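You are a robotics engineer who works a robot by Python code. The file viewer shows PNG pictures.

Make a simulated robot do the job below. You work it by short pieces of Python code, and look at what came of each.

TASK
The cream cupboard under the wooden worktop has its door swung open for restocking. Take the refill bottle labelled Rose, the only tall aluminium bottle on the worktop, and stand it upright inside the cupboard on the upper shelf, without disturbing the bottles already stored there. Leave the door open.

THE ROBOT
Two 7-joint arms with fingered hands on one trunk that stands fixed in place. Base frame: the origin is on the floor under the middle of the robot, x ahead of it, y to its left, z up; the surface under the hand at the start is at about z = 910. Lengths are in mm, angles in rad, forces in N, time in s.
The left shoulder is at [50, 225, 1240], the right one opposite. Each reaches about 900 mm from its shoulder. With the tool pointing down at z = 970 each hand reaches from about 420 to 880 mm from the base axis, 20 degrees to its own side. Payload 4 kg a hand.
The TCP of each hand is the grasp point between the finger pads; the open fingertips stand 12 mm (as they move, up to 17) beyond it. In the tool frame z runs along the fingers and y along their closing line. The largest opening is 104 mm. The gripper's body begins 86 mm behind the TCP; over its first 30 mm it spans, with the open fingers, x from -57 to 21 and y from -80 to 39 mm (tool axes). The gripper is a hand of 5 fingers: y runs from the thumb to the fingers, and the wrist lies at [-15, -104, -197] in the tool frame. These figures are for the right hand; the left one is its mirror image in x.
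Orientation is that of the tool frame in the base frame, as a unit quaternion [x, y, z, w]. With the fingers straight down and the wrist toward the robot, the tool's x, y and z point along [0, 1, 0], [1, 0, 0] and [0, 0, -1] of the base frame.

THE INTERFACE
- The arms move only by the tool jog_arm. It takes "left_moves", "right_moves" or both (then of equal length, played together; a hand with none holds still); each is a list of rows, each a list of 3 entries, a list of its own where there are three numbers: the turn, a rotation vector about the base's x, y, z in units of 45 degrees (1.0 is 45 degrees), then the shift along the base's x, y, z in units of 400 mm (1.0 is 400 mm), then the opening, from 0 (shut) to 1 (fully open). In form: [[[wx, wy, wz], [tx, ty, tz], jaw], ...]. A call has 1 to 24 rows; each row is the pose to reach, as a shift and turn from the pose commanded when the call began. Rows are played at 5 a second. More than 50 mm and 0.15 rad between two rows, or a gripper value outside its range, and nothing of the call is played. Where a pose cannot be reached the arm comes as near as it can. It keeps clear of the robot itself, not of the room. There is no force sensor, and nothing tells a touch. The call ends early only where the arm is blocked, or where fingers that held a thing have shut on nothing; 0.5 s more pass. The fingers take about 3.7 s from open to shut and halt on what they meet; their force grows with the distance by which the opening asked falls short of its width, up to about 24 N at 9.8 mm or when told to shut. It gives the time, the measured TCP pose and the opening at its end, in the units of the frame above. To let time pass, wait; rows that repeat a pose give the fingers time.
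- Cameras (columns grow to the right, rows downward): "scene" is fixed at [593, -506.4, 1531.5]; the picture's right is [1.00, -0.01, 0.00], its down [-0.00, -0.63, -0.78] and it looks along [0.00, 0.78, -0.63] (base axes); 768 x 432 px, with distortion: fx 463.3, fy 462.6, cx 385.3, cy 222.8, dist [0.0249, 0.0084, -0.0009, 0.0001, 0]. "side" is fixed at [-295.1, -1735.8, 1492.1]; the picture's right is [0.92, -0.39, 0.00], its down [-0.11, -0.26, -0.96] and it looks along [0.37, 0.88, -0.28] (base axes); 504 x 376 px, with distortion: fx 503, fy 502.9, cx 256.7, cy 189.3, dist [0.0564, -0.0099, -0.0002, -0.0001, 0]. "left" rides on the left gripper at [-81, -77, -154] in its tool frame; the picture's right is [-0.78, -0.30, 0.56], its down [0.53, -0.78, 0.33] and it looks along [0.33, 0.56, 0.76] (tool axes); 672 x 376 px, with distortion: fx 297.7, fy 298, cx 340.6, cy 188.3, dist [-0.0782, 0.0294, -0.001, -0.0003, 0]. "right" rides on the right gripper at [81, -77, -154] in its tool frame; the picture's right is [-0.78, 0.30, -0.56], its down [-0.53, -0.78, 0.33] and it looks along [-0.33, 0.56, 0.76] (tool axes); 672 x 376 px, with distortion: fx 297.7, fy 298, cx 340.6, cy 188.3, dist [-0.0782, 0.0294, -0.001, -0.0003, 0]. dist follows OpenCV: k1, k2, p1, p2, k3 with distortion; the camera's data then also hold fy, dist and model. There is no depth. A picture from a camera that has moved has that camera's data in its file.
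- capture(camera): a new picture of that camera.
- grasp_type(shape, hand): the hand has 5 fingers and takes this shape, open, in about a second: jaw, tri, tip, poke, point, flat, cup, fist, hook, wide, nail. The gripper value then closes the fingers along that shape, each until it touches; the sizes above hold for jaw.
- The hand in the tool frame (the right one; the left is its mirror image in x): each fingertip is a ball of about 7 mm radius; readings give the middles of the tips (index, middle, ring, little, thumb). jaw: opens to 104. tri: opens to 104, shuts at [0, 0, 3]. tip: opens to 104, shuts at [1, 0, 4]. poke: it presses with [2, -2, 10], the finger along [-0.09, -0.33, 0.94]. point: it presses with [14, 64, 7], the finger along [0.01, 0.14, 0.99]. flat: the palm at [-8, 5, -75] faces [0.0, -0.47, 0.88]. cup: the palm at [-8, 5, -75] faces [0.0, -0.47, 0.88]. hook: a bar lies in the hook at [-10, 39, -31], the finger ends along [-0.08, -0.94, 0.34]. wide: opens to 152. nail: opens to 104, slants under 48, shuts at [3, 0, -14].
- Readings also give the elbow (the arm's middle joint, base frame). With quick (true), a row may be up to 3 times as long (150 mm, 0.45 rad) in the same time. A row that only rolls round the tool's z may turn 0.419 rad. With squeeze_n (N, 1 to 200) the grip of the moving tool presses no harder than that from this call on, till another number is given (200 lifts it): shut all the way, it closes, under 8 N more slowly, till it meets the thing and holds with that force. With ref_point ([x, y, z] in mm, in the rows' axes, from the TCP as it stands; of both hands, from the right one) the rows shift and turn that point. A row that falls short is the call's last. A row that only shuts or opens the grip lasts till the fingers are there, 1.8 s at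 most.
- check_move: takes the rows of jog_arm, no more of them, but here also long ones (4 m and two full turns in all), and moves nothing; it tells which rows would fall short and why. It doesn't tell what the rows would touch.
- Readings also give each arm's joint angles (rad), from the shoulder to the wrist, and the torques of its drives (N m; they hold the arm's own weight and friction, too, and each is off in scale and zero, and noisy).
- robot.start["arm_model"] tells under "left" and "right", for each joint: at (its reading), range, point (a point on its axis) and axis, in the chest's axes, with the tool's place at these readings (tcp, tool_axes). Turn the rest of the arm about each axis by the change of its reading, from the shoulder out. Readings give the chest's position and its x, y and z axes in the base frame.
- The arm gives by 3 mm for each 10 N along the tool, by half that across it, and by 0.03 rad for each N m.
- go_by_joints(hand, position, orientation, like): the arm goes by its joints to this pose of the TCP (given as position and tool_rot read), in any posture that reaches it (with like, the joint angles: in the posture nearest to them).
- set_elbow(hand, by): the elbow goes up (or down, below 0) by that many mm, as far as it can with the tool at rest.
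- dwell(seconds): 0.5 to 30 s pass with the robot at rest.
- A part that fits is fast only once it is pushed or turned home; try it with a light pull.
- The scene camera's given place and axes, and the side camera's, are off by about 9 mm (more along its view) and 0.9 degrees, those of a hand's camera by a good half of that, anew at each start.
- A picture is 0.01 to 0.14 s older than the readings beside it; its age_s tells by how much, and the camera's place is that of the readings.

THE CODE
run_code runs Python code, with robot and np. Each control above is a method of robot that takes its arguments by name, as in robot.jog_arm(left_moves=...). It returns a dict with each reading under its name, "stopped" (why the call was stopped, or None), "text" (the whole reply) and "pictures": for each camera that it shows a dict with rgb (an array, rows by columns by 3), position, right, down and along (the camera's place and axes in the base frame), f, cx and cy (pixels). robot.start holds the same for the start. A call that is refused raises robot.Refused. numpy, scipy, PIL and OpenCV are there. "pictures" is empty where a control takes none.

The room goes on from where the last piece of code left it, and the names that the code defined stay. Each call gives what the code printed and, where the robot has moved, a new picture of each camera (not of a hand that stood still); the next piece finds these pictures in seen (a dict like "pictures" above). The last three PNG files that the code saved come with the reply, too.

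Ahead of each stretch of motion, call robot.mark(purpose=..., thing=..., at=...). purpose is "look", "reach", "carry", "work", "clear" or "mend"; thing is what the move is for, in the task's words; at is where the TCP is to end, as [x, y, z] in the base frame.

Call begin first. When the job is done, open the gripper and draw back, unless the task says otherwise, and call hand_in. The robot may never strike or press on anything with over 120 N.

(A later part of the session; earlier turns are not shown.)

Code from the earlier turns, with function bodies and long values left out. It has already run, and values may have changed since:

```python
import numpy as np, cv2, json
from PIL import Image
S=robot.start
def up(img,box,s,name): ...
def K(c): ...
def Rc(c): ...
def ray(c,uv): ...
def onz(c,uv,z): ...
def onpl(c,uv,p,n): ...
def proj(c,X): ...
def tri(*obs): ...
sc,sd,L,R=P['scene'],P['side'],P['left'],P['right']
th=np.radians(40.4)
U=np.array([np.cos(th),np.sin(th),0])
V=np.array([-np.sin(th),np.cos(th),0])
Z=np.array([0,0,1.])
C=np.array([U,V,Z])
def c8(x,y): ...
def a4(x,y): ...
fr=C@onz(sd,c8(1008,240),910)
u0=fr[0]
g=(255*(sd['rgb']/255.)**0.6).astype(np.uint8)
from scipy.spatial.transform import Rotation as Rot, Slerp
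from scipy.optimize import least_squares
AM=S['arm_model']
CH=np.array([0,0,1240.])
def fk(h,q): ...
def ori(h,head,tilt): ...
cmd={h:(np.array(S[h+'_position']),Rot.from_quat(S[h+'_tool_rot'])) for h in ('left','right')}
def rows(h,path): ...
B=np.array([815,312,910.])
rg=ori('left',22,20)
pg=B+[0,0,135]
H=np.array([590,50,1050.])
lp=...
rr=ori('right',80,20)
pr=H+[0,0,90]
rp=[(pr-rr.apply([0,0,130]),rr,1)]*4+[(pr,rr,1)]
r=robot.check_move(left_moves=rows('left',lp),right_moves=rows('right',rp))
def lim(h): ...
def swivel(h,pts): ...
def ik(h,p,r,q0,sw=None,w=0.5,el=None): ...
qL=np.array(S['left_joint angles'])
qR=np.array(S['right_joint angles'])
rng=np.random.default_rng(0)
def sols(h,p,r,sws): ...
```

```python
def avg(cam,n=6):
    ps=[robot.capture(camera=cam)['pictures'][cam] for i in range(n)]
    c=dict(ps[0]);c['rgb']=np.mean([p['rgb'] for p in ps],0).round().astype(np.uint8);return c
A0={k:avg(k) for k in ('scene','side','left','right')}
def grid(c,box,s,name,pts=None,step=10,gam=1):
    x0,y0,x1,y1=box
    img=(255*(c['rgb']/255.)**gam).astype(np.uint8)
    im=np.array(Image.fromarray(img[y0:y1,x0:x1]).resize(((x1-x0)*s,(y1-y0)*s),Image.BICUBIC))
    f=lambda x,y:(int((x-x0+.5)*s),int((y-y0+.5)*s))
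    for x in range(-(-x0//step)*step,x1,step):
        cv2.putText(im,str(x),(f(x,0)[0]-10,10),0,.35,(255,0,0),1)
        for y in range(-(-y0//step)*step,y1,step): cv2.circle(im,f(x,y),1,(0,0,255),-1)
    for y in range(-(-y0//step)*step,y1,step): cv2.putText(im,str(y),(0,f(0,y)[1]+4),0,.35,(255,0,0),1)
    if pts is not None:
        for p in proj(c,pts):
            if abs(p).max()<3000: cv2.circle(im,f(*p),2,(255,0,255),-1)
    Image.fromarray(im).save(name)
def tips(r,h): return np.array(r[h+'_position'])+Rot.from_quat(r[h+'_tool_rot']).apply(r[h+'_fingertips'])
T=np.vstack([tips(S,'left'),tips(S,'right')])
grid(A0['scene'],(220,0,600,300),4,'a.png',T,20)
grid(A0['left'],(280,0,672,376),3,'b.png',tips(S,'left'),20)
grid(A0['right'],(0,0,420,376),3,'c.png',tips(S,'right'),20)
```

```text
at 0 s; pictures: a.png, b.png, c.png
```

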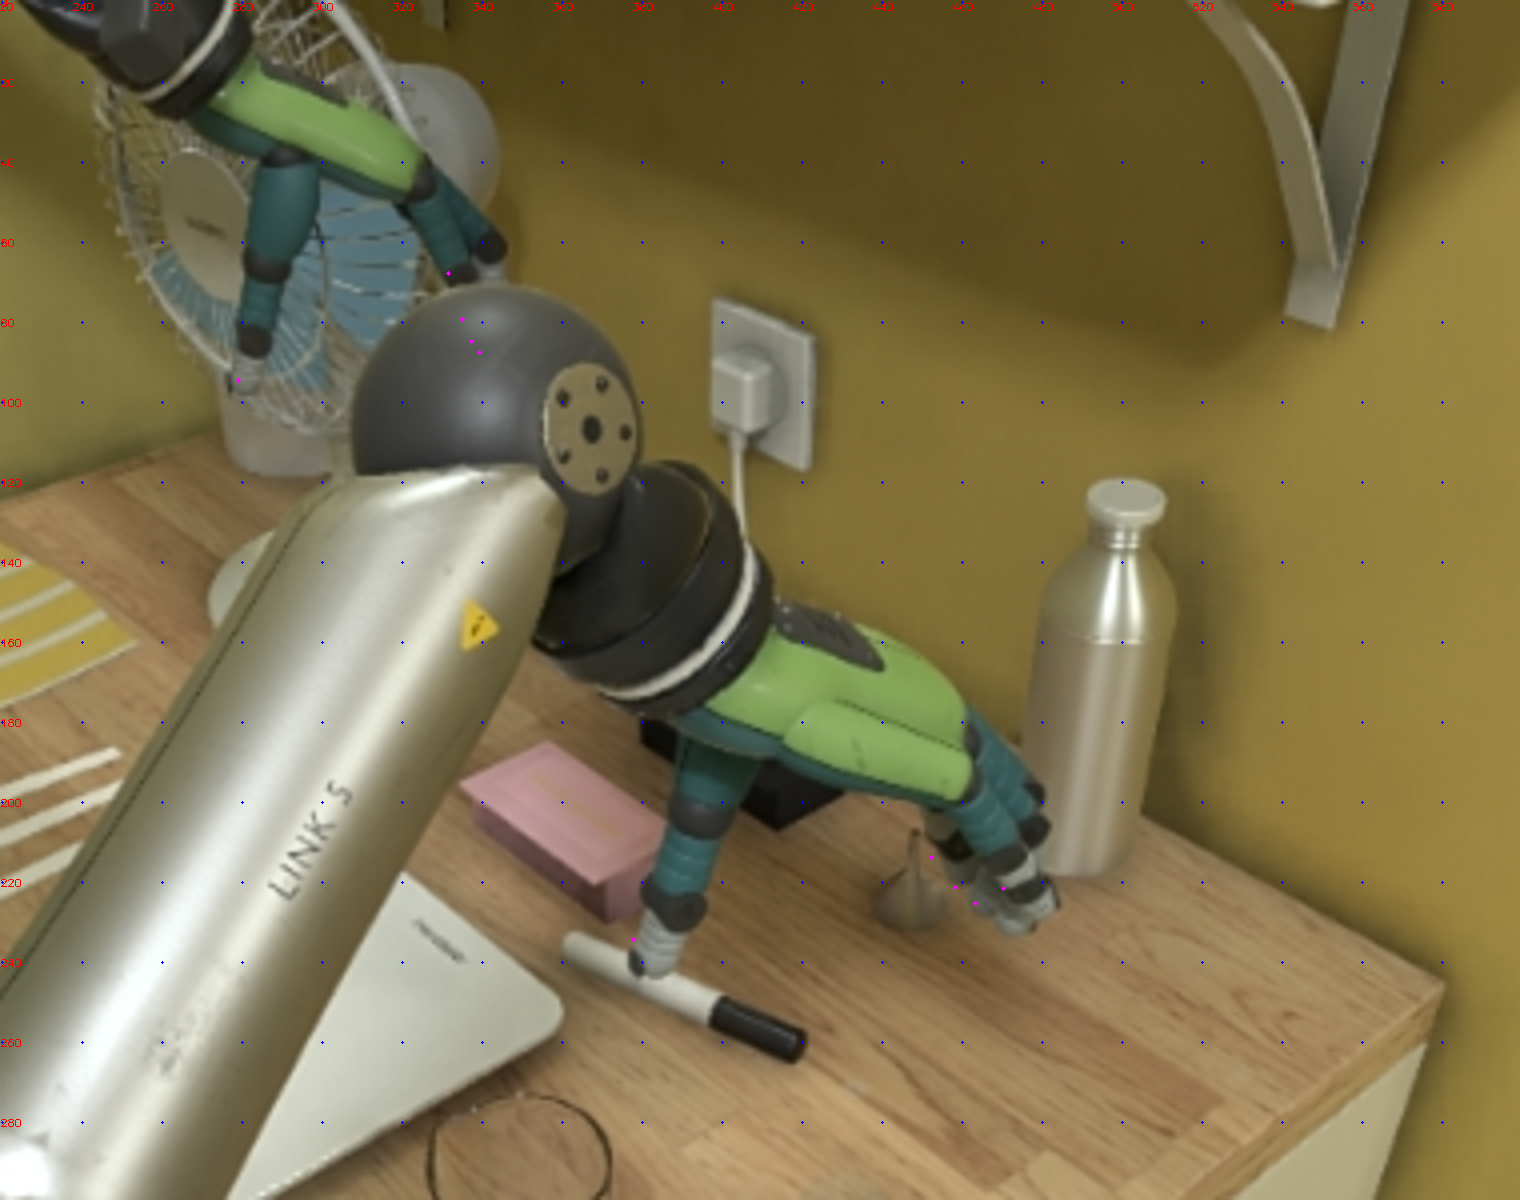

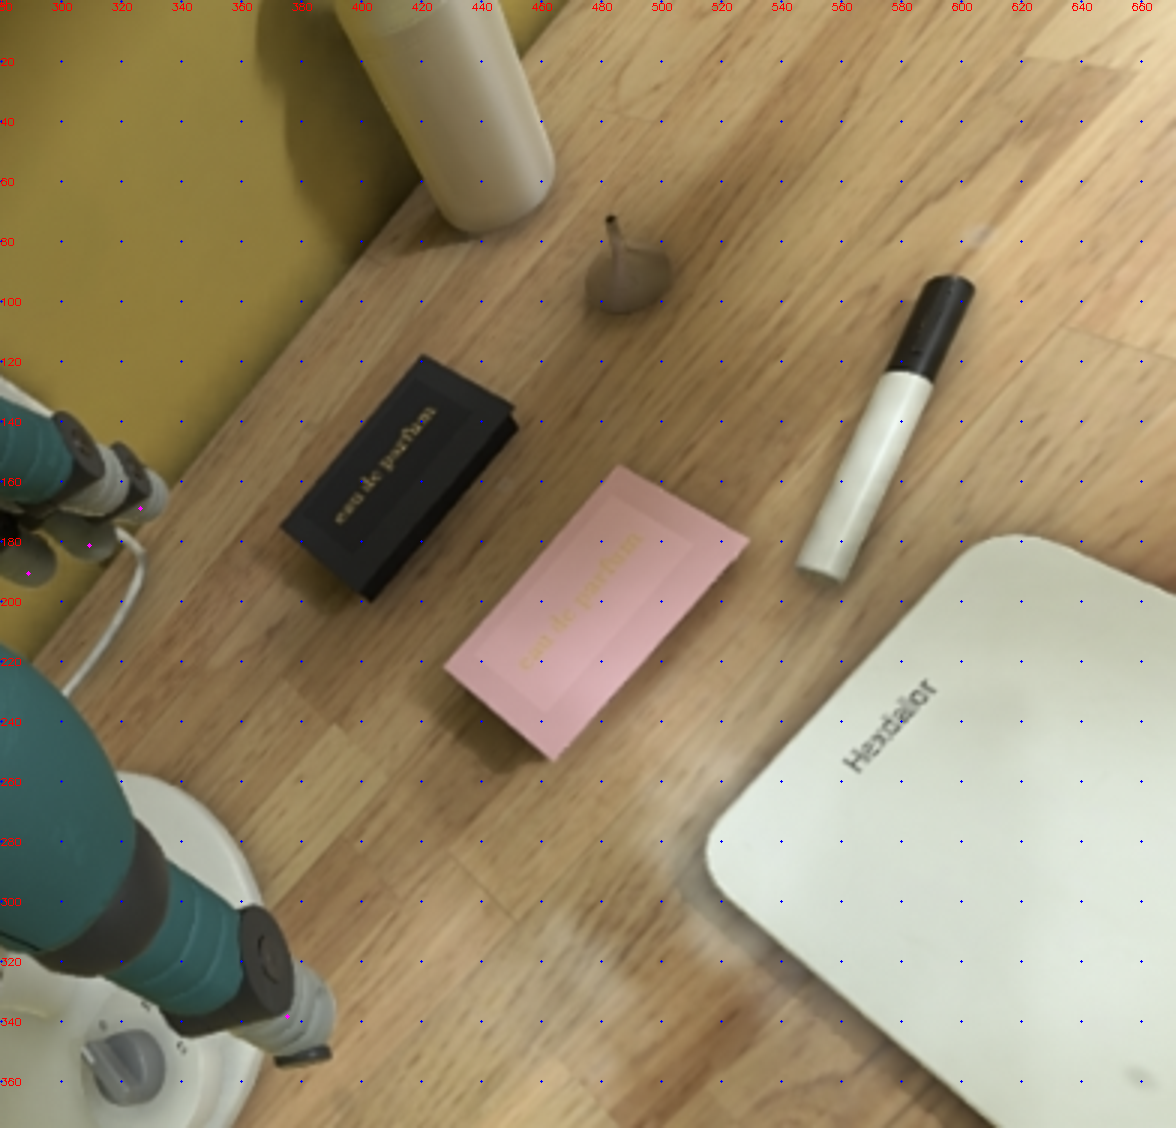

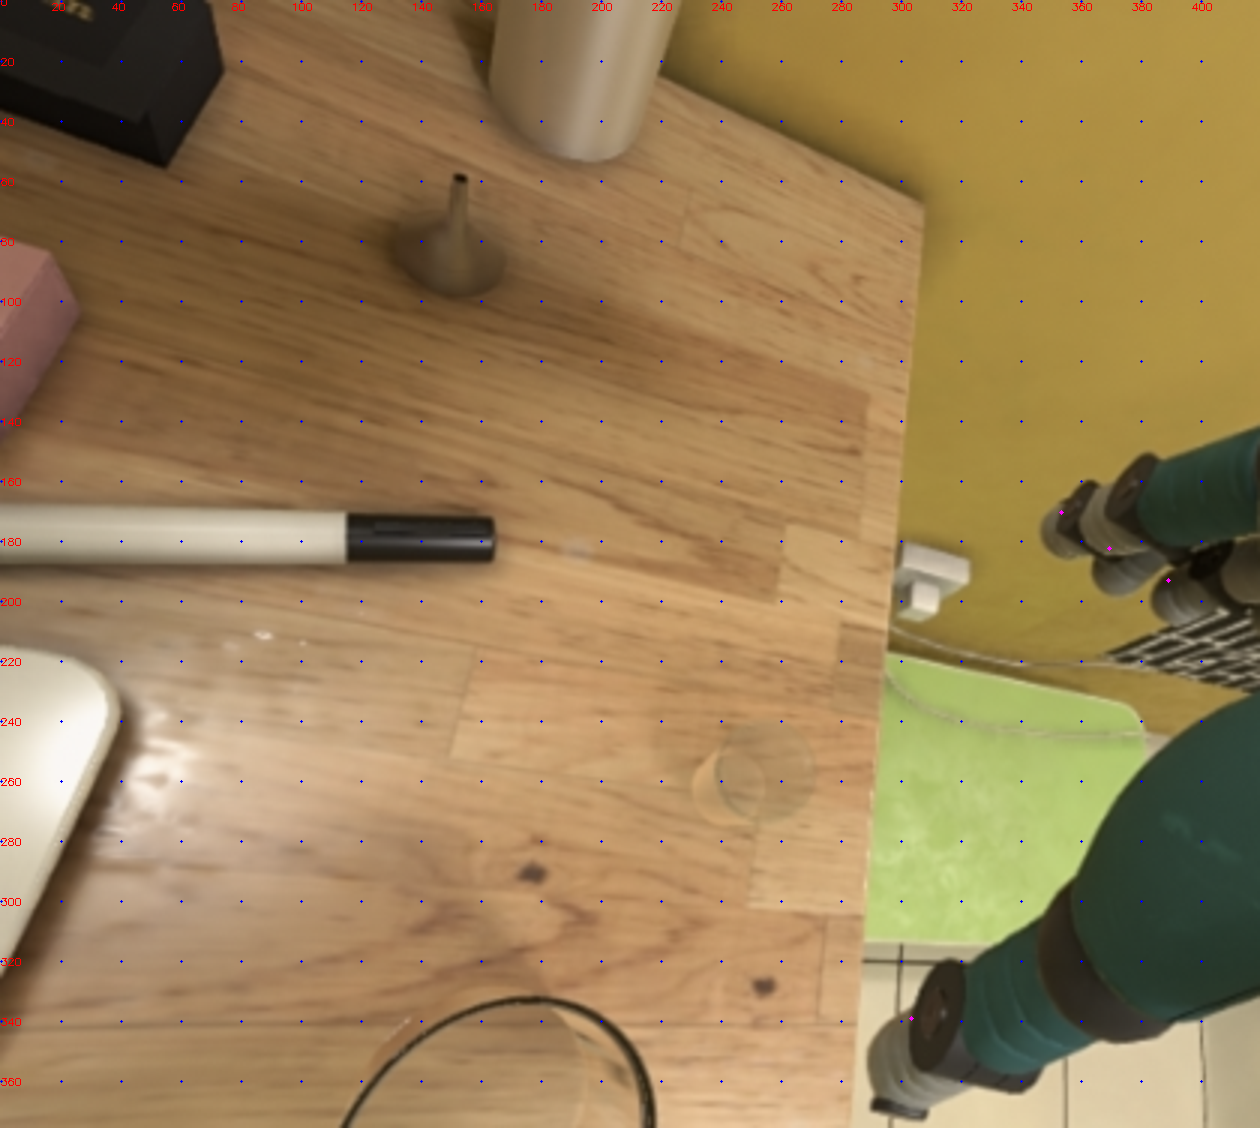

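```python
ex=np.vstack([T,fk('left',qL)[2][[3,5]],fk('right',qR)[2][[1,3,5]]])
grid(A0['side'],(170,55,355,225),7,'a.png',ex,10)
grid(A0['side'],(85,160,310,376),6,'b.png',[[0,0,z] for z in range(300,1100,100)],10,.7)
grid(A0['scene'],(0,0,400,432),3,'c.png',ex,20,.8)
```

```text
at 0 s; pictures: a.png, b.png, c.png
```

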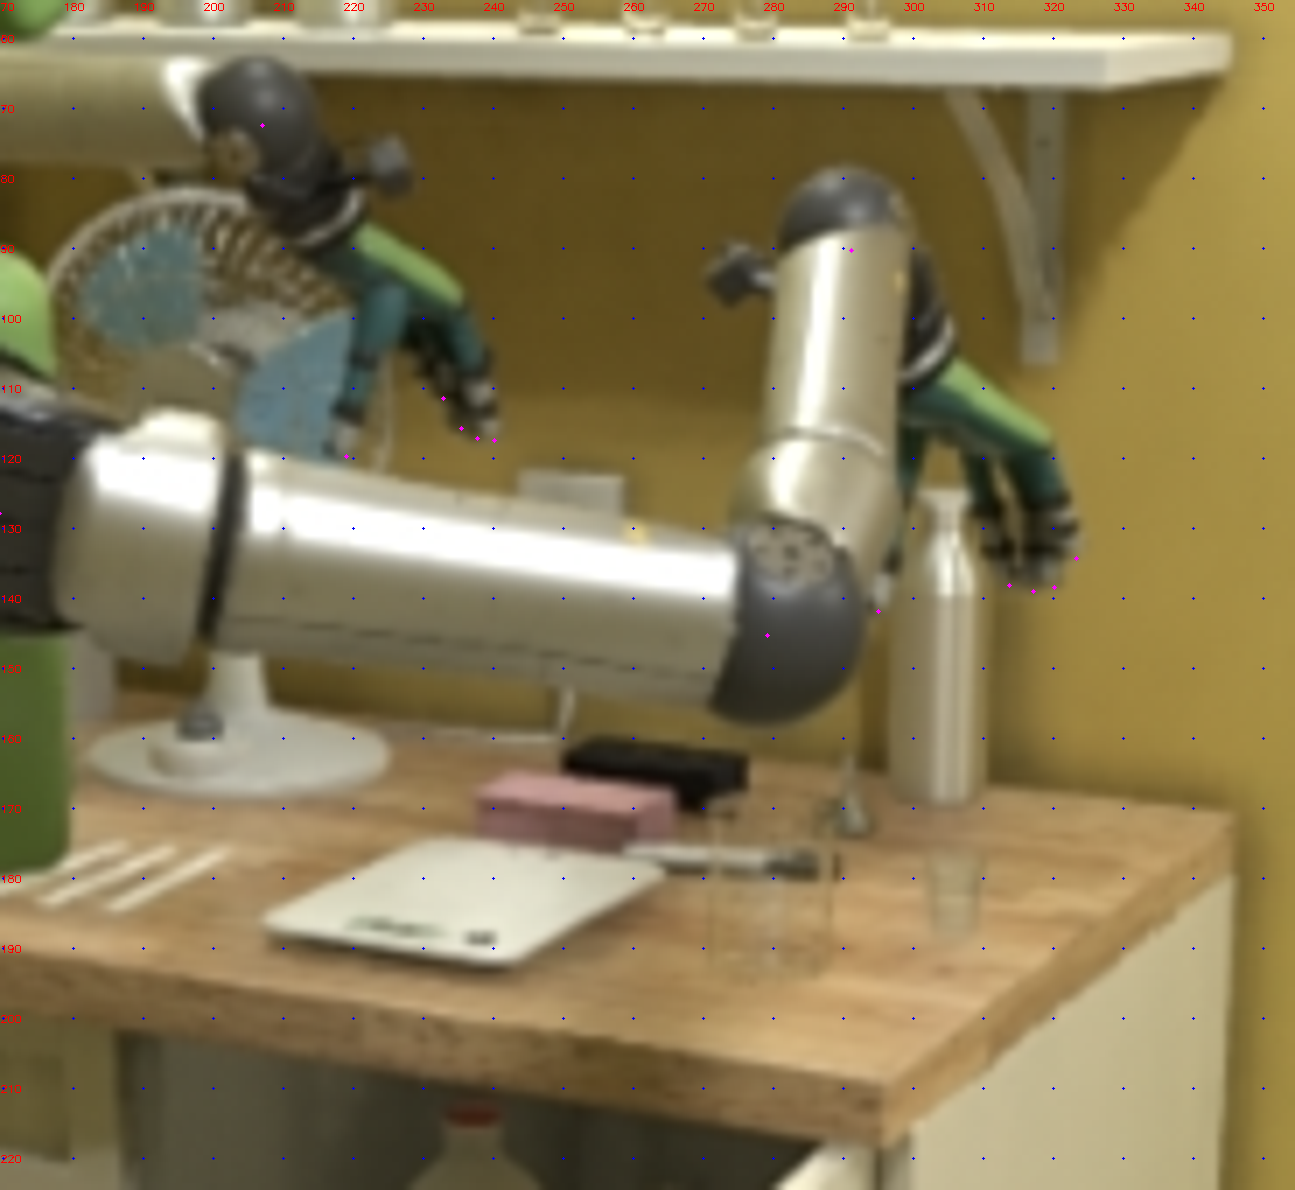

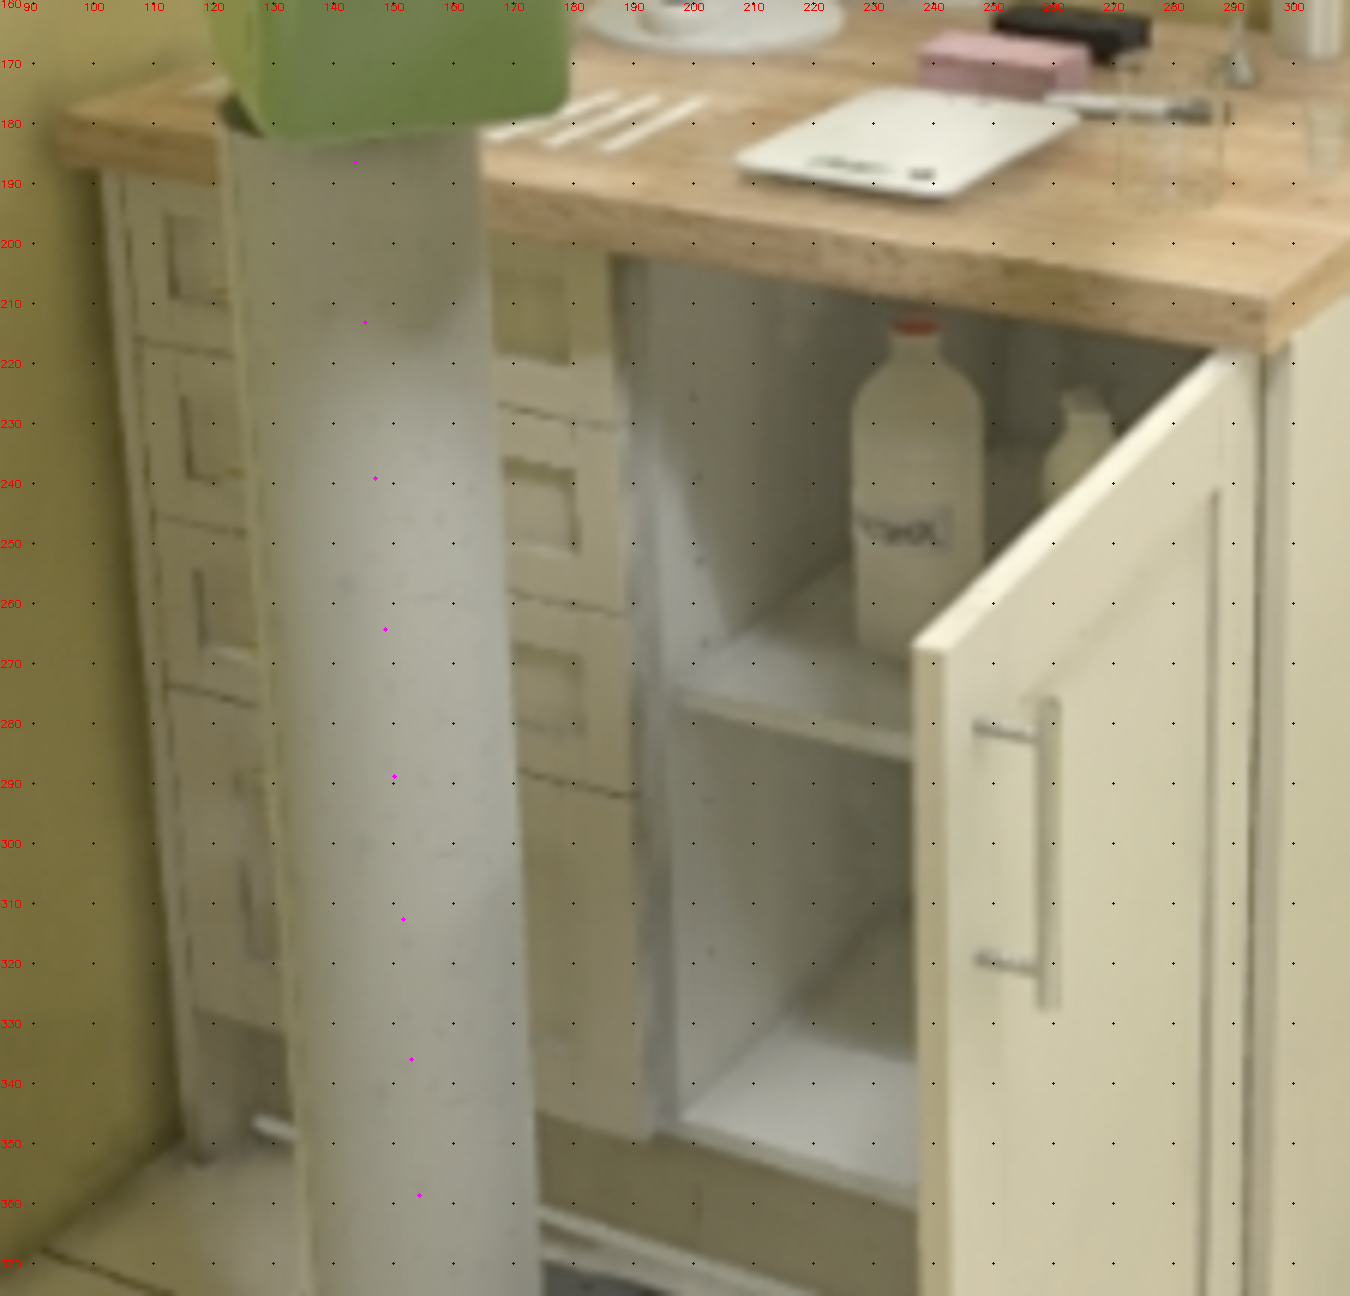

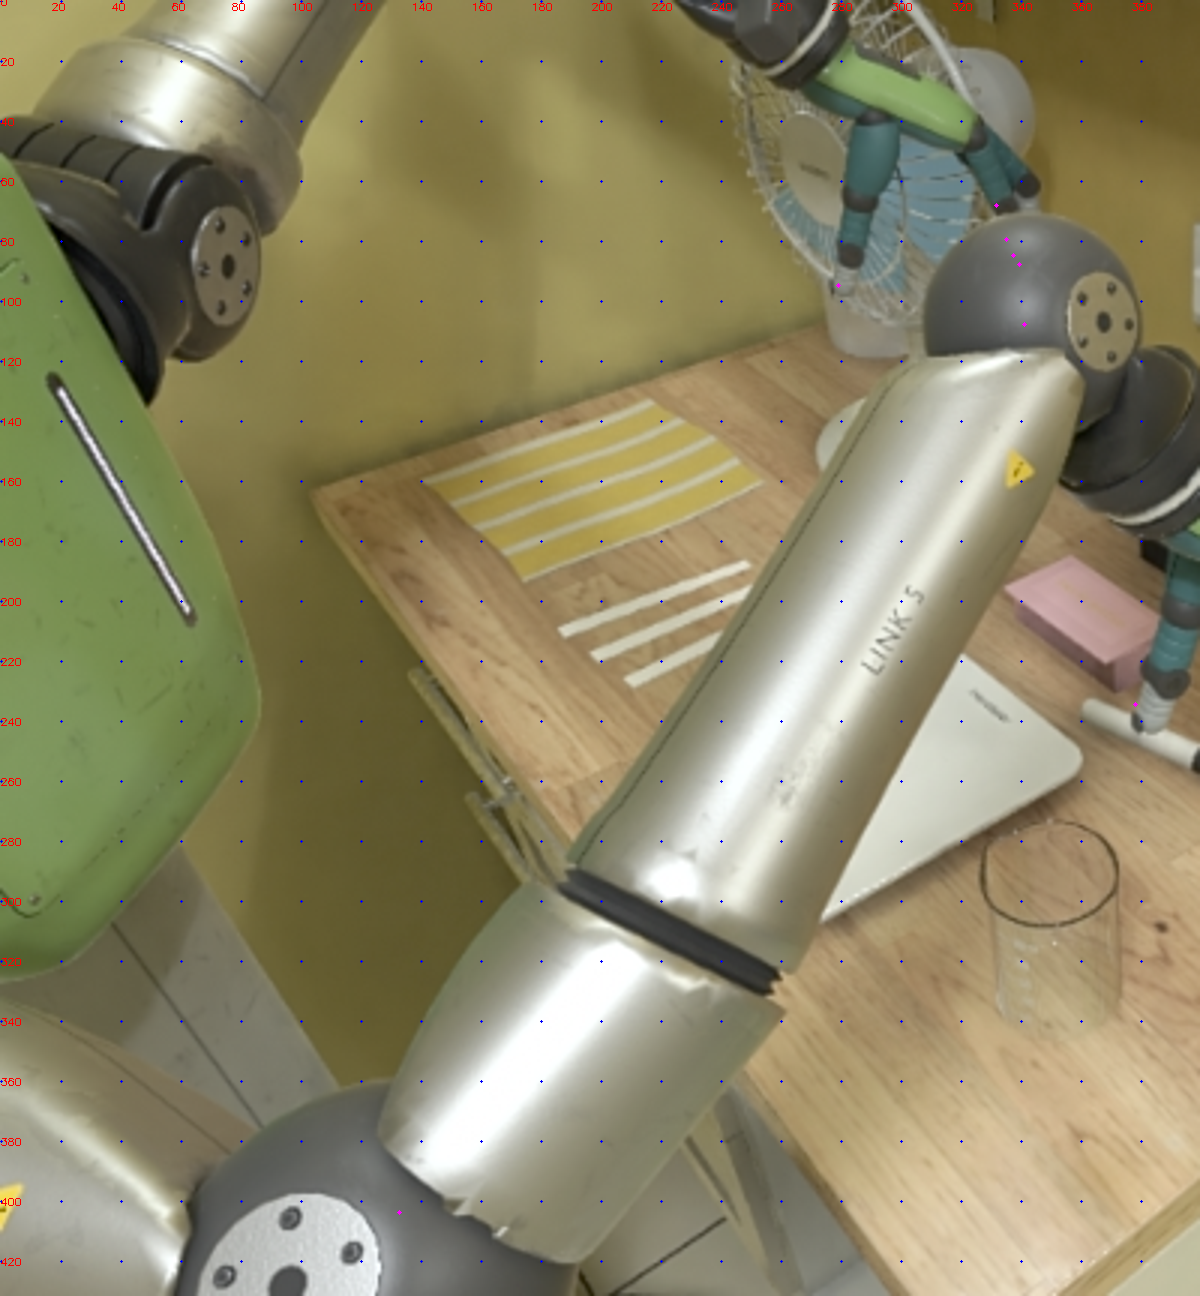

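```python
def adj(c,x):
    d=dict(c);R0=Rot.from_matrix(Rc(c)).as_matrix();R1=R0@Rot.from_rotvec(x[:3]).as_matrix()
    d['position']=np.array(c['position'])+R0@x[3:6];d['right'],d['down'],d['along']=R1.T;return d
s7=lambda x,y:(170+x/7-.5,55+y/7-.5); s6=lambda x,y:(85+x/6-.5,160+y/6-.5)
TL,TR=tips(S,'left'),tips(S,'right')
wR=cmd['right'][0]+cmd['right'][1].apply([-15,-104,-197]);wL=cmd['left'][0]+cmd['left'][1].apply([15,-104,-197])
known=[('scene',TR[4],(383.3,238.3),1.5),('scene',TR[1],(473.3,228.3),2.5),('scene',TL[4],(281,94.8),1.5),('scene',wR,(343.2,106.5),1.5),
('left',TL[0],(327.2,165.2),3),('left',TL[4],(379.5,336.8),4),('left',TL[1],(309,177.5),3),('left',TL[2],(289,186),3),
('right',TR[0],(355.2,176.5),3),('right',TR[1],(372.2,189.5),3),('right',TR[2],(392.2,199.5),3),('right',TR[4],(301.2,351),4),
('side',wL,s7(258,116),.8),('side',wR,s7(845,237),1),('side',TL[4],s7(343,443),.8),('side',TR[4],s7(878,595),.8),('side',np.array(S['right_elbow']),s7(765,624),1)]
free={'ftip':[('scene',(448.3,207)),('left',(483.2,72.2)),('right',(152.8,58.8))],
'_br':[('scene',(580.5,246)),('right',(307.5,67.5)),('side',s7(1237,816))],
'pFL':[('scene',(334.5,196)),('left',(463.5,253.5)),('side',s7(477,800))],
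'pBL':[('scene',(356,184.8)),('left',(427.5,221.5)),('side',s7(512,773))],
'pFR':[('scene',(369.8,219.8)),('left',(529.5,179.5)),('side',s7(638,815))],
'pBR':[('left',(486.2,154.2)),('right',(16.2,83.2)),('side',s7(676,790))],
'_blk':[('scene',(414.3,206.8)),('left',(452.2,141.8)),('right',(54.5,55.2))],
'_spot':[('scene',(432.8,271.3)),('left',(606.2,77.8)),('right',(191.8,182.8))],
'_k1':[('scene',(386.4,308.7)),('right',(176.8,290.5))],'_k2':[('scene',(407.2,353.2)),('right',(254.2,328.5))],
'_fl':[('scene',(103,163.2)),('side',s6(55,121))],
'_s3':[('scene',(209,227)),('side',s7(110,909))],'_s2':[('scene',(197.5,218.2)),('side',s7(45,905))],
'cap':[('scene',(501,123.8)),('side',s7(945,492))],
'brk':[('scene',(552.5,81.5)),('side',s7(1058,364))]}
cams=['scene','side','left','right'];names=list(free)
X0=np.array([tri(*[(A0[c],uv) for c,uv in free[n]])[0] for n in names])
def res(x):
    cs={c:adj(A0[c],x[6*i:6*i+6]) for i,c in enumerate(cams)};zt=x[24];X=x[25:].reshape(-1,3);e=[]
    for i,c in enumerate(cams):
        k=1 if i<2 else .6
        e+=[x[6*i:6*i+3]/(.0095*k),x[6*i+3:6*i+6]/(np.array([5,5,8])*k)]
    for c,p,uv,s in known: e.append((proj(cs[c],p)[0]-uv)/s)
    for n,p in zip(names,X):
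        for c,uv in free[n]: e.append((proj(cs[c],p)[0]-uv)/.7)
        if n[0]=='_': e.append([(p[2]-zt)/.5])
    e.append([(zt-910)/5])
    e.append([(proj(cs['side'],[0,0,900])[0,0]-144.6)/1,(proj(cs['side'],[0,0,300])[0,0]-154.3)/1])
    return np.concatenate(e)
s=least_squares(res,np.r_[np.zeros(24),910,X0.ravel()],x_scale='jac',loss='soft_l1')
CX={c:s.x[6*i:6*i+6] for i,c in enumerate(cams)};ZT=s.x[24];print(CX,ZT,s.cost,np.abs(s.fun).max())
XP=dict(zip(names,s.x[25:].reshape(-1,3)))
for n in names: print(n,XP[n],C@XP[n])
A={c:adj(A0[c],CX[c]) for c in cams}
# bottle outline
def ldist(c,uv,p,a=Z):
    o,d=ray(c,uv);n=np.cross(d,a);return abs((p-o)@n)/np.linalg.norm(n)
f4=lambda x,y:(220+x/4-.5,y/4-.5)
sil=[('scene',f4(1037,630)),('scene',f4(1023,740)),('scene',f4(1175,630)),('scene',f4(1141,815)),
('left',(280+352/3-.5,35/3-.5)),('left',(280+424/3-.5,182/3-.5)),('left',(280+500/3-.5,0)),('left',(280+548/3-.5,140/3-.5)),
('right',(497/3-.5,0)),('right',(491/3-.5,23)),('right',(683/3-.5,0)),('right',(652/3-.5,35))]
s2=least_squares(lambda x:[ldist(A[c],uv,np.r_[x[:2],0])-x[2] for c,uv in sil],[815,312,31]);print('bottle',s2.x,s2.fun)
sd,sc=A['side'],A['scene']
print('fr',C@onz(sd,s7(888,1082),ZT),'edge',C@onz(sc,(299,431),ZT),C@onz(sc,(248,356),ZT),C@onz(sc,(193,281),ZT))
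print('right edge',C@onz(A['right'],(284.5,370),ZT),C@onz(A['right'],(295,220),ZT))
print('fan hub',tri((sc,(271,55)),(sd,(194,110))),'ring',tri((sc,(285,47)),(sd,(200,109))),'motor',tri((sc,(326,36)),(sd,(208,101))))
print('fan base',onz(sd,s7(240,750),ZT+8))
print('beaker',tri((sc,(349.5,291)),(sd,(279.5,170))))
```

```text
{'scene': array([-0.001, -0.011,  0.006, -1.125, -4.388, 22.445]), 'side': array([-0.002,  0.   ,  0.004,  0.912,  1.682,  4.017]), 'left': array([-0.002, -0.001,  0.   , -0.696,  2.075,  3.349]), 'right': array([ 0.005, -0.001, -0.005, -0.442, -3.638,  5.049])} 908.6076442266468 18.584132591367084 2.805596082059698
ftip [713.812 259.324 958.431] [ 711.668 -265.15   958.431]
_br [969.236 196.429 908.556] [ 865.42  -478.593  908.556]
pFL [476.753 330.805 937.675] [577.467 -57.072 937.675]
pBL [522.904 369.562 941.431] [637.732 -57.468 941.431]
pFR [552.735 241.735 940.467] [ 577.603 -174.148  940.467]
pBR [598.601 281.599 941.944] [ 638.367 -173.516  941.944]
_blk [649.76  326.295 908.685] [ 706.295 -172.636  908.685]
_spot [675.241 127.478 908.68 ] [ 596.843 -340.558  908.68 ]
_k1 [587.451  39.641 908.534] [ 473.059 -350.55   908.534]
_k2 [618.938 -51.254 908.573] [ 438.126 -440.178  908.573]
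_fl [-121.432  521.907  908.515] [245.783 476.154 908.515]
_s3 [218.261 264.507 908.656] [337.646  59.972 908.656]
_s2 [185.212 294.244 908.647] [331.752 104.039 908.647]
cap [ 805.33   308.848 1116.248] [ 813.461 -286.751 1116.248]
brk [ 882.677  305.535 1197.411] [ 870.216 -339.404 1197.411]
bottle [807.167 310.959  33.14 ] [ 0.407 -0.01  -0.949 -0.458 -1.537  1.568 -0.467 -1.22   0.522 -0.633
  0.556  2.22 ]
fr [ 248.154 -482.856  908.608] edge [ 244.913 -436.11   908.608] [ 248.887 -282.363  908.608] [249.44  -69.395 908.608]
right edge [ 393.031 -481.968  908.608] [ 578.268 -480.437  908.608]
fan hub (array([ 343.164,  517.767, 1181.036]), [4.1, 4.1]) ring (array([ 374.015,  533.014, 1187.212]), [1.4, 1.4]) motor (array([ 448.054,  620.425, 1197.519]), [13.9, 13.9])
fan base [405.832 606.976 916.608]
beaker (array([ 531.438,   -4.62 , 1002.382]), [1.9, 1.9])
at 0 s; pictures: none, as the robot has not moved
```

```python
B=np.array([807,310.5,ZT])
def sim(h,path,q0,sub=1):
    q=np.array(q0);out=[]
    for p,r,*_ in path:
        q,e=ik(h,p,r,q,w=1.0);pts=fk(h,q)[2];out.append((q,e,pts))
    return out
def show(h,out,every=1):
    for q,e,pts in out[::every]+out[-1:]: print(q.round(2),round(e,1),'sw',round(swivel(h,pts)),'E',(C@pts[3]).round(),'W',(C@pts[5]).round())
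def line(a,b,n,j=1):
    sl=Slerp([0,1],Rot.concatenate([a[1],b[1]]))
    return [(a[0]+(b[0]-a[0])*t,sl(t),j) for t in np.arange(1,n+1)/n]
rg=ori('left',20,25);pg=B+[0,0,135];pre=pg-rg.apply([0,0,110])
show('left',sim('left',line(cmd['left'],(pre,rg),20),qL),2)
print(robot.check_move(left_moves=rows('left',line(cmd['left'],(pre,rg),20)))['text'])
qt,e=ik('left',pre,rg,[1,.2,-.6,1.2,-.7,-1.4,2.7],45,.01);print(qt,e)
jp=[]
for t in np.arange(1,21)/20:
    q=qL+(qt-qL)*t;p,r,pts=fk('left',q);jp.append((p,Rot.from_matrix(r),1))
    if round(t*20)%2==0: print((C@p).round(),'E',(C@pts[3]).round(),'W',(C@pts[5]).round(),(C@r[:,2]).round(2))
show('left',sim('left',jp,qL),2)
print(robot.check_move(left_moves=rows('left',jp))['text'])
```

```text
[-0.28  1.95  0.51  2.22  1.33 -1.26  1.35] 0.0 sw 103 E [ 434.  347. 1370.] W [ 480.   20. 1358.]
[-0.38  2.01  0.53  2.22  1.19 -1.22  1.64] 0.0 sw 108 E [ 443.  329. 1380.] W [ 477.    3. 1338.]
[-0.49  2.08  0.57  2.22  1.05 -1.22  1.94] 0.0 sw 112 E [ 454.  303. 1391.] W [ 474.  -18. 1316.]
[-0.61  2.16  0.61  2.2   0.93 -1.26  2.23] 0.0 sw 116 E [ 468.  271. 1398.] W [ 472.  -43. 1294.]
[-0.74  2.25  0.66  2.15  0.84 -1.33  2.51] 0.0 sw 120 E [ 482.  232. 1400.] W [ 472.  -72. 1271.]
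[-0.86  2.35  0.7   2.08  0.8  -1.41  2.75] 0.0 sw 122 E [ 494.  191. 1396.] W [ 473. -105. 1248.]
[-0.97  2.45  0.75  1.99  0.78 -1.49  2.96] 0.0 sw 124 E [ 503.  148. 1386.] W [ 477. -141. 1226.]
[-1.15  2.47  0.94  1.86  0.74 -1.62  3.  ] 9.4 sw 117 E [ 518.  125. 1345.] W [ 488. -177. 1214.]
[-1.15  2.57  0.94  1.69  0.86 -1.59  3.  ] 40.7 sw 120 E [ 513.   92. 1352.] W [ 512. -214. 1226.]
[-1.15  2.57  0.95  1.6   0.92 -1.52  3.  ] 74.1 sw 119 E [ 513.   92. 1352.] W [ 536. -218. 1240.]
[-1.15  2.57  0.96  1.56  0.95 -1.48  3.  ] 91.9 sw 119 E [ 513.   92. 1353.] W [ 549. -220. 1247.]
left hand would fall short: row 15, 16, 17, 18, 19, 20 (row 15: joint 1, 7 at its end (1 is at the shoulder); short by 6.0 mm and 0.035 rad; another posture of the arm reaches the last pose)
left fingertips at the last pose, as now bent (base frame): [[698.0, 332.0, 1094.0], [692.0, 331.0, 1079.0], [682.0, 329.0, 1065.0], [660.0, 318.0, 1059.0], [735.0, 221.0, 1089.0]]
[ 0.949  0.298 -0.793  1.417 -0.464 -1.879  2.579] 3.3089416489840945e-07
[ 639.   20. 1169.] E [ 426.  381. 1313.] W [ 523.   68. 1354.] [ 0.07 -0.14 -0.99]
[ 691.   60. 1150.] E [ 425.  393. 1257.] W [ 559.   98. 1326.] [ 0.14 -0.24 -0.96]
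[ 731.   86. 1115.] E [ 428.  388. 1200.] W [ 589.  112. 1286.] [ 0.21 -0.31 -0.93]
[ 759.   93. 1072.] E [ 434.  366. 1146.] W [ 613.  105. 1241.] [ 0.28 -0.34 -0.9 ]
[ 777.   76. 1030.] E [ 442.  330. 1100.] W [ 628.   75. 1198.] [ 0.35 -0.35 -0.87]
[786.  36. 999.] E [ 452.  281. 1064.] W [ 633.   23. 1162.] [ 0.42 -0.34 -0.84]
[787. -22. 986.] E [ 460.  223. 1041.] W [ 626.  -46. 1139.] [ 0.51 -0.32 -0.8 ]
[779. -94. 995.] E [ 465.  158. 1032.] W [ 604. -125. 1132.] [ 0.61 -0.3  -0.73]
[ 759. -173. 1031.] E [ 465.   90. 1036.] W [ 567. -207. 1140.] [ 0.73 -0.3  -0.61]
[ 722. -252. 1090.] E [ 458.   23. 1054.] W [ 512. -285. 1160.] [ 0.85 -0.32 -0.42]
[-0.2   1.84  0.47  2.17  1.3  -1.34  1.28] 0.0 sw 96 E [ 430.  370. 1336.] W [ 502.   48. 1363.]
[-0.16  1.66  0.43  2.09  1.11 -1.41  1.41] 0.0 sw 86 E [ 428.  388. 1276.] W [ 542.   85. 1342.]
[-0.19  1.55  0.41  2.01  0.95 -1.42  1.58] 0.0 sw 82 E [ 425.  394. 1237.] W [ 575.  108. 1307.]
[-0.27  1.59  0.33  1.93  0.87 -1.33  1.86] 0.0 sw 89 E [ 427.  391. 1247.] W [ 602.  111. 1264.]
[-0.53  1.78  0.34  1.85  0.88 -1.18  2.26] 0.0 sw 105 E [ 448.  363. 1297.] W [ 622.   93. 1219.]
[-0.82  1.97  0.42  1.77  0.89 -1.12  2.62] 0.0 sw 118 E [ 480.  306. 1325.] W [ 632.   51. 1179.]
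[-1.03  2.16  0.52  1.69  0.92 -1.15  2.9 ] 0.0 sw 126 E [ 508.  238. 1330.] W [ 631.  -10. 1149.]
[-1.15  2.32  0.64  1.6   1.   -1.23  3.  ] 14.2 sw 127 E [ 522.  176. 1326.] W [ 627.  -81. 1147.]
[-1.15  2.55  0.66  1.46  1.16 -1.28  3.  ] 42.9 sw 132 E [ 516.  100. 1346.] W [ 619. -163. 1175.]
[-1.15  2.57  0.85  1.51  1.05 -1.41  3.  ] 74.3 sw 123 E [ 513.   92. 1351.] W [ 577. -205. 1222.]
[-1.15  2.57  0.96  1.56  0.95 -1.48  3.  ] 91.9 sw 119 E [ 513.   92. 1353.] W [ 549. -220. 1247.]
every row is in reach
left fingertips at the last pose, as now bent (base frame): [[698.0, 332.0, 1094.0], [692.0, 331.0, 1079.0], [682.0, 329.0, 1065.0], [660.0, 318.0, 1059.0], [735.0, 221.0, 1089.0]]
at 0 s; pictures: scene, side
```

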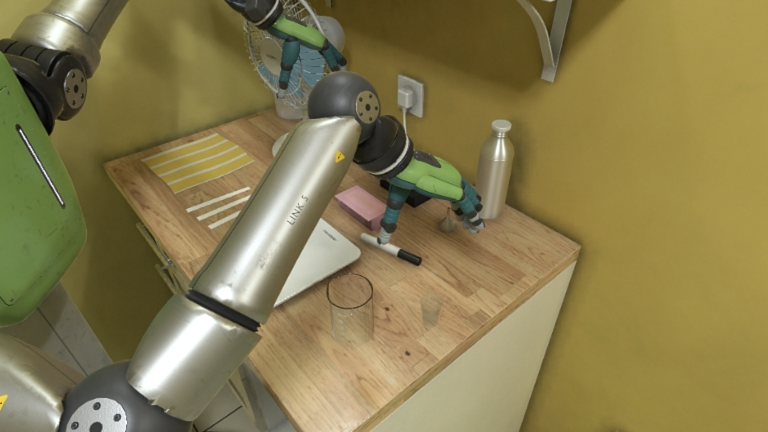

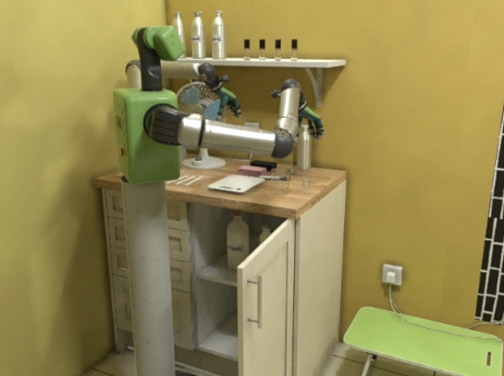

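```python
print('left wall',C@onz(sd,s6(185,1137),0),C@onz(sd,s6(0,1275),0),C@onz(sc,(61,283),0),C@onz(sc,(113,362),0))
def rodr(a,t):
    Kx=np.array([[0,-a[2],a[1]],[a[2],0,-a[0]],[-a[1],a[0],0]]);return np.eye(3)+np.sin(t)*Kx+(1-np.cos(t))*Kx@Kx
MD={h:(np.array(AM[h]['point']),np.array([np.array(a)/np.linalg.norm(a) for a in AM[h]['axis']]),np.array(AM[h]['at']),np.array(AM[h]['tcp']),np.array(AM[h]['tool_axes']).T) for h in AM}
def fkj(h,q):
    Pn,An,at,tcp,ax=MD[h];Rm=np.eye(3);t=np.zeros(3);pts=np.zeros((7,3));axs=np.zeros((7,3))
    for i in range(7):
        pts[i]=Rm@Pn[i]+t+CH;axs[i]=Rm@An[i];Ri=rodr(An[i],q[i]-at[i]);t=t+Rm@(Pn[i]-Ri@Pn[i]);Rm=Rm@Ri
    p=Rm@tcp+t+CH
    return p,Rm@ax,pts,np.vstack([np.cross(axs,p-pts).T/1000,axs.T])
def sim2(h,path,q0,k=0,qn=None):
    q=np.array(q0,float);lo,hi=lim(h);out=[];qn=(lo+hi)/2 if qn is None else qn
    for p,r,*_ in path:
        Rt=r.as_matrix()
        for it in range(6):
            P_,R_,pts,J=fkj(h,q);E=Rt@R_.T
            e=np.r_[(p-P_)/1000,.5*np.array([E[2,1]-E[1,2],E[0,2]-E[2,0],E[1,0]-E[0,1]])]
            Ji=J.T@np.linalg.inv(J@J.T+1e-5*np.eye(6));g=(.34,.5,1,1,1,1)[it]
            dq=Ji@e*g
            if it<3: dq+=(np.eye(7)-Ji@J)@(qn-q)*k/3
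            q=np.clip(q+dq,lo,hi)
        out.append((q.copy(),np.linalg.norm(e[:3])*1000+200*np.linalg.norm(e[3:]),pts))
    return out
WO={'left':np.array([15,-104,-197.]),'right':np.array([-15,-104,-197.])}
def handpts(h):
    # x,y,z,r (right hand), open
    a=np.array([[6,59,3,11],[-11,59,4,11],[-28,60,0,11],[-43,57,-19,11],[0,-60,2,11],[0,-55,-30,13],[0,-45,-65,17],[8,62,-30,13],[-17,62,-30,13],[-45,55,-40,13],[8,42,-68,16],[-17,42,-68,16],[-42,35,-72,16],[0,5,-100,24],[-35,5,-100,24],[-15,-30,-105,40],[-15,-60,-138,48],[-15,-104,-197,42],[85,-80,-165,25]],float)
    if h=='left': a[:,0]*=-1
    return a
def fanclear(X,r):
    Y=X@C.T;rad=np.hypot(Y[:,1]-172,Y[:,2]-1187)-135;ax=np.abs(Y[:,0]-640)-45
    return (np.hypot(np.maximum(rad,0),np.maximum(ax,0))+np.minimum(np.maximum(rad,ax),0)-r).min()
HL=handpts('left');HR=handpts('right')
from math import comb
def bez(P_,t):
    n=len(P_)-1;return sum(comb(n,i)*(1-t)**(n-i)*t**i*np.array(P_[i],float) for i in range(n+1))
r0=cmd['left'][1];rvT=(rg*r0.inv()).as_rotvec();WT=pre+rg.apply(WO['left'])
def mk(x,n=24):
    Ws=[wL,wL+(WT-wL)/3+x[0:3],wL+2*(WT-wL)/3+x[3:6],WT];Rs=[0*rvT,rvT/3+x[6:9]/200,2*rvT/3+x[9:12]/200,rvT];o=[]
    for t in np.arange(1,n+1)/n:
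        r=Rot.from_rotvec(bez(Rs,t))*r0;o.append((bez(Ws,t)-r.apply(WO['left']),r,1))
    return o
def ev(x):
    pa=mk(x);out=sim2('left',pa,qL);ps=np.array([cmd['left'][0]]+[p for p,_,_ in pa]);rs=[r0]+[r for _,r,_ in pa]
    Lp=np.linalg.norm(np.diff(ps,axis=0),axis=1).sum();Lr=sum((b*a.inv()).magnitude() for a,b in zip(rs,rs[1:]))
    cl=min(fanclear(p+r.apply(HL[:,:3]),HL[:,3]) for p,r,_ in pa)
    q4=max(o[0][3] for o in out);er=max(o[1] for o in out);q2=min(o[0][1] for o in out);ev_=max((C@o[2][3])[1] for o in out)
    zmin=ps[:,2].min();q6=min(o[0][5] for o in out)
    return Lp+150*Lr+15*max(0,55-cl)+3000*max(0,q4-2.45)+3000*max(0,-1.92-q6)+2*er+1500*max(0,q2-1.2)+10*max(0,ev_-412)+5*max(0,1040-zmin),(round(Lp),round(Lr,2),round(cl),round(q4,2),round(er),round(q2,2),round(ev_),round(zmin))
print('start clear',fanclear(cmd['left'][0]+r0.apply(HL[:,:3]),HL[:,3]))
import time;t0=time.time()
mu=np.array([-250,150,-100,-100,100,-100,0,0,0,0,0,0.]);Sg=np.eye(12)*80**2;best=(1e9,)
for g in range(22):
    xs=rng.multivariate_normal(mu,Sg,60);rs_=[ev(x) for x in xs];o=np.argsort([r[0] for r in rs_])[:10]
    if rs_[o[0]][0]<best[0]: best=(rs_[o[0]][0],xs[o[0]],rs_[o[0]][1])
    d=xs[o]-mu;Sg=.6*Sg+.4*d.T@d/10;mu=xs[o].mean(0)
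    if time.time()-t0>70: break
print(g,best)
show('left',sim2('left',mk(best[1]),qL),2)
print(robot.check_move(left_moves=rows('left',mk(best[1])))['text'])
```

```text
left wall [313.439 509.089   0.   ] [111.365 512.438   0.   ] [ -29.9   1324.062    0.   ] [ 19.315 731.777  -0.   ]
start clear 24.052943240914885
21 (np.float64(973.5174015168577), array([-104.173,   44.184,   39.175, -345.199,  286.805, -103.092,
        -25.302, -130.62 , -334.168,  -76.119,   69.925, -247.048]), (445, 2.92, 49, np.float64(2.44), 0, np.float64(0.15), 401, 1089))
[-0.27  1.91  0.54  2.23  1.34 -1.15  1.18] 0.0 sw 100 E [ 433.  356. 1356.] W [ 476.   28. 1363.]
[-0.3   1.83  0.57  2.28  1.23 -0.91  1.13] 0.0 sw 96 E [ 436.  364. 1332.] W [ 467.   36. 1349.]
[-0.32  1.74  0.58  2.34  1.14 -0.75  1.1 ] 0.0 sw 92 E [ 435.  376. 1300.] W [ 460.   48. 1329.]
[-0.34  1.63  0.57  2.39  1.06 -0.65  1.09] 0.0 sw 87 E [ 430.  388. 1263.] W [ 454.   61. 1306.]
[-0.36  1.52  0.54  2.42  0.95 -0.59  1.14] 0.0 sw 83 E [ 421.  397. 1227.] W [ 450.   72. 1280.]
[-0.37  1.45  0.47  2.44  0.77 -0.57  1.29] 0.0 sw 82 E [ 414.  401. 1203.] W [ 449.   76. 1253.]
[-0.28  1.44  0.28  2.43  0.49 -0.59  1.61] 0.0 sw 83 E [ 415.  399. 1197.] W [ 450.   71. 1227.]
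[ 0.12  1.37 -0.17  2.4   0.29 -0.74  1.83] 0.0 sw 81 E [ 427.  381. 1169.] W [ 453.   53. 1203.]
[ 0.27  1.1  -0.3   2.33  0.18 -0.99  1.83] 0.0 sw 67 E [ 432.  335. 1088.] W [ 460.   19. 1182.]
[ 0.4   0.84 -0.39  2.2  -0.02 -1.25  1.9 ] 0.0 sw 53 E [ 434.  261. 1027.] W [ 470.  -36. 1167.]
[ 0.55  0.57 -0.47  2.   -0.3  -1.48  2.03] 0.0 sw 41 E [432. 168. 994.] W [ 484. -115. 1158.]
[ 0.72  0.3  -0.53  1.67 -0.59 -1.68  2.25] 0.0 sw 32 E [424.  58. 998.] W [ 502. -221. 1157.]
[ 0.83  0.15 -0.54  1.42 -0.72 -1.77  2.41] 0.0 sw 28 E [ 416.   -2. 1019.] W [ 512. -285. 1160.]
every row is in reach
left fingertips at the last pose, as now bent (base frame): [[698.0, 332.0, 1094.0], [692.0, 331.0, 1079.0], [682.0, 329.0, 1065.0], [660.0, 318.0, 1059.0], [735.0, 221.0, 1089.0]]
at 0 s; pictures: scene, side
```

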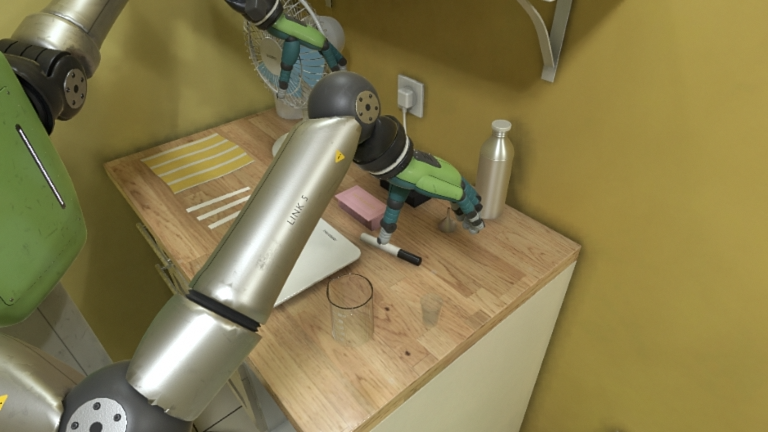

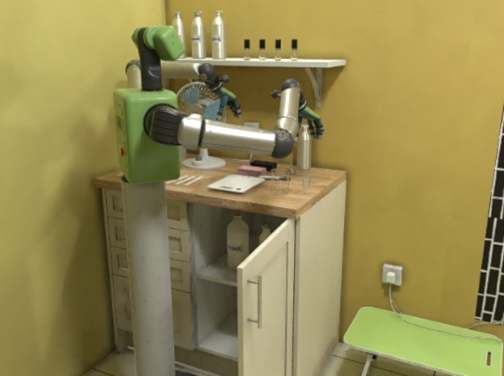

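```python
def caps(h,gap=104):
    o=gap/104;y=7+gap/2;b=4*o*(1-o)*6
    ch=[[(0,-y,2+b,8),(0,-y+1,-13+b,11),(0,-y*.85-4,-42+b*.5,13),(0,-32-14*o,-66,16),(0,-33,-90,18)]]
    for x,zt,xb in ((6,3,11),(-11,4,-9),(-28,0,-28),(-43,-19,-46)):
        ch.append([(x,y,zt+b,8),(x,y+4,zt-12+b,10),((x+xb)/2,.5*y+33+zt*.3,zt*.5-34+b*.6,11),(xb,38+zt*.3,-68+zt*.3,13),(xb*.85,-5,-100,17)])
    ch+=[[(-15,-40,-120,36),(-15,-60,-138,42),(-15,-104,-197,40)],[(20,-70,-150,12),(86,-84,-166,22)]]
    out=[]
    for c in ch:
        c=np.array(c,float)
        for a,b_ in zip(c,c[1:]): out+=[a+(b_-a)*t for t in np.linspace(0,1,5)]
    out=np.array(out)
    if h=='left': out[:,0]*=-1
    return out
def hw(h,p,r,gap=104):
    c=caps(h,gap);return p+r.apply(c[:,:3]),c[:,3]
def hh(a,b):
    D=np.linalg.norm(a[0][:,None]-b[0][None],axis=2)-a[1][:,None]-b[1][None];i=np.unravel_index(D.argmin(),D.shape);return round(float(D.min()),1),int(i[0]),int(i[1])
def overlay(c,box,s,name,sph):
    x0,y0,x1,y1=box;im=np.array(Image.fromarray(c['rgb'][y0:y1,x0:x1]).resize(((x1-x0)*s,(y1-y0)*s),Image.BICUBIC))
    for X,r in zip(*sph):
        d=(X-c['position'])@c['along']
        if d<60: continue
        p=proj(c,X)[0]
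        if abs(p).max()<2000: cv2.circle(im,(int((p[0]-x0+.5)*s),int((p[1]-y0+.5)*s)),int(r/d*c['f']*s),(255,0,255),1)
    Image.fromarray(im).save(name)
sp=hw('right',*cmd['right']);sp=(sp[0][::2],sp[1][::2])
overlay(A['scene'],(290,50,510,260),4,'a.png',sp);overlay(A['right'],(270,100,672,376),2,'b.png',sp)
def hd(a): return np.array([np.cos(np.radians(a)),np.sin(np.radians(a)),0])
for tl,tr in ((25,20),(30,15),(20,20)):
  for hR in (75,85):
    for dh in (90,105,120,135,150):
        rl=ori('left',-30,tl);rr=ori('right',-30+dh,tr);pl=Z*135+6*hd(-30);pr=Z*hR+6*hd(-30+dh)
        a=min(hh(hw('left',pl,rl,66),hw('right',pr-hd(-30+dh)*d,rr,104)) for d in range(0,120,10))
        b=hh(hw('left',pl,rl,66),hw('right',pr,rr,66))
        c=min(hh(hw('left',pl-rl.apply([0,0,d]),rl,104),hw('right',pr,rr,66)) for d in range(0,120,10))
        print(tl,tr,hR,dh,a,b,c)
o,d=ray(A['scene'],f4(1108,641));t=(np.linalg.norm((B-o)[:2])-33)/np.linalg.norm(d[:2]);print('shoulder h',(o+d*t)[2]-ZT)
```

```text
25 20 75 90 (11.5, 0, 36) (11.5, 0, 36) (1.9, 0, 38)
25 20 75 105 (13.1, 0, 37) (13.1, 0, 37) (5.2, 0, 38)
25 20 75 120 (18.0, 0, 38) (18.0, 0, 38) (11.9, 0, 18)
25 20 75 135 (22.1, 0, 17) (18.5, 60, 20) (13.0, 0, 16)
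25 20 75 150 (21.9, 0, 14) (13.3, 60, 23) (18.0, 0, 14)
25 20 85 90 (6.2, 0, 36) (6.2, 0, 36) (-5.5, 0, 37)
25 20 85 105 (9.1, 0, 37) (9.1, 0, 37) (0.1, 0, 38)
25 20 85 120 (15.3, 0, 38) (15.3, 0, 38) (4.3, 0, 17)
25 20 85 135 (16.0, 0, 16) (10.4, 60, 20) (4.1, 0, 16)
25 20 85 150 (14.9, 0, 13) (4.6, 60, 21) (9.4, 0, 13)
30 15 75 90 (15.3, 106, 114) (15.3, 106, 114) (8.9, 0, 37)
30 15 75 105 (18.9, 0, 37) (18.9, 0, 37) (12.1, 0, 38)
30 15 75 120 (23.9, 0, 38) (23.9, 0, 38) (18.6, 0, 18)
30 15 75 135 (27.0, 0, 16) (19.7, 60, 20) (19.1, 0, 16)
30 15 75 150 (24.1, 60, 20) (14.8, 60, 21) (22.9, 60, 20)
30 15 85 90 (10.9, 0, 36) (10.9, 0, 36) (0.7, 0, 37)
30 15 85 105 (13.9, 0, 37) (13.9, 0, 37) (5.8, 0, 38)
30 15 85 120 (20.0, 0, 38) (20.0, 0, 38) (10.2, 0, 17)
30 15 85 135 (20.2, 0, 16) (12.1, 60, 20) (9.9, 0, 14)
30 15 85 150 (17.9, 60, 20) (5.7, 60, 20) (14.3, 0, 13)
20 20 75 90 (11.7, 0, 36) (11.7, 0, 36) (2.0, 0, 38)
20 20 75 105 (13.3, 0, 37) (13.3, 0, 37) (5.3, 0, 38)
20 20 75 120 (18.1, 0, 38) (18.1, 0, 38) (12.0, 0, 18)
20 20 75 135 (22.4, 0, 17) (16.8, 60, 20) (13.1, 0, 16)
20 20 75 150 (20.8, 60, 20) (11.7, 60, 23) (18.2, 0, 14)
20 20 85 90 (6.4, 0, 36) (6.4, 0, 36) (-5.5, 0, 37)
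20 20 85 105 (9.1, 0, 37) (9.1, 0, 37) (0.1, 0, 38)
20 20 85 120 (15.2, 0, 38) (15.0, 4, 13) (4.3, 1, 17)
20 20 85 135 (16.3, 0, 16) (8.4, 60, 20) (4.2, 0, 16)
20 20 85 150 (14.1, 60, 20) (3.0, 60, 22) (9.5, 0, 13)
shoulder h 147.98358269111247
at 0 s; pictures: a.png, b.png
```

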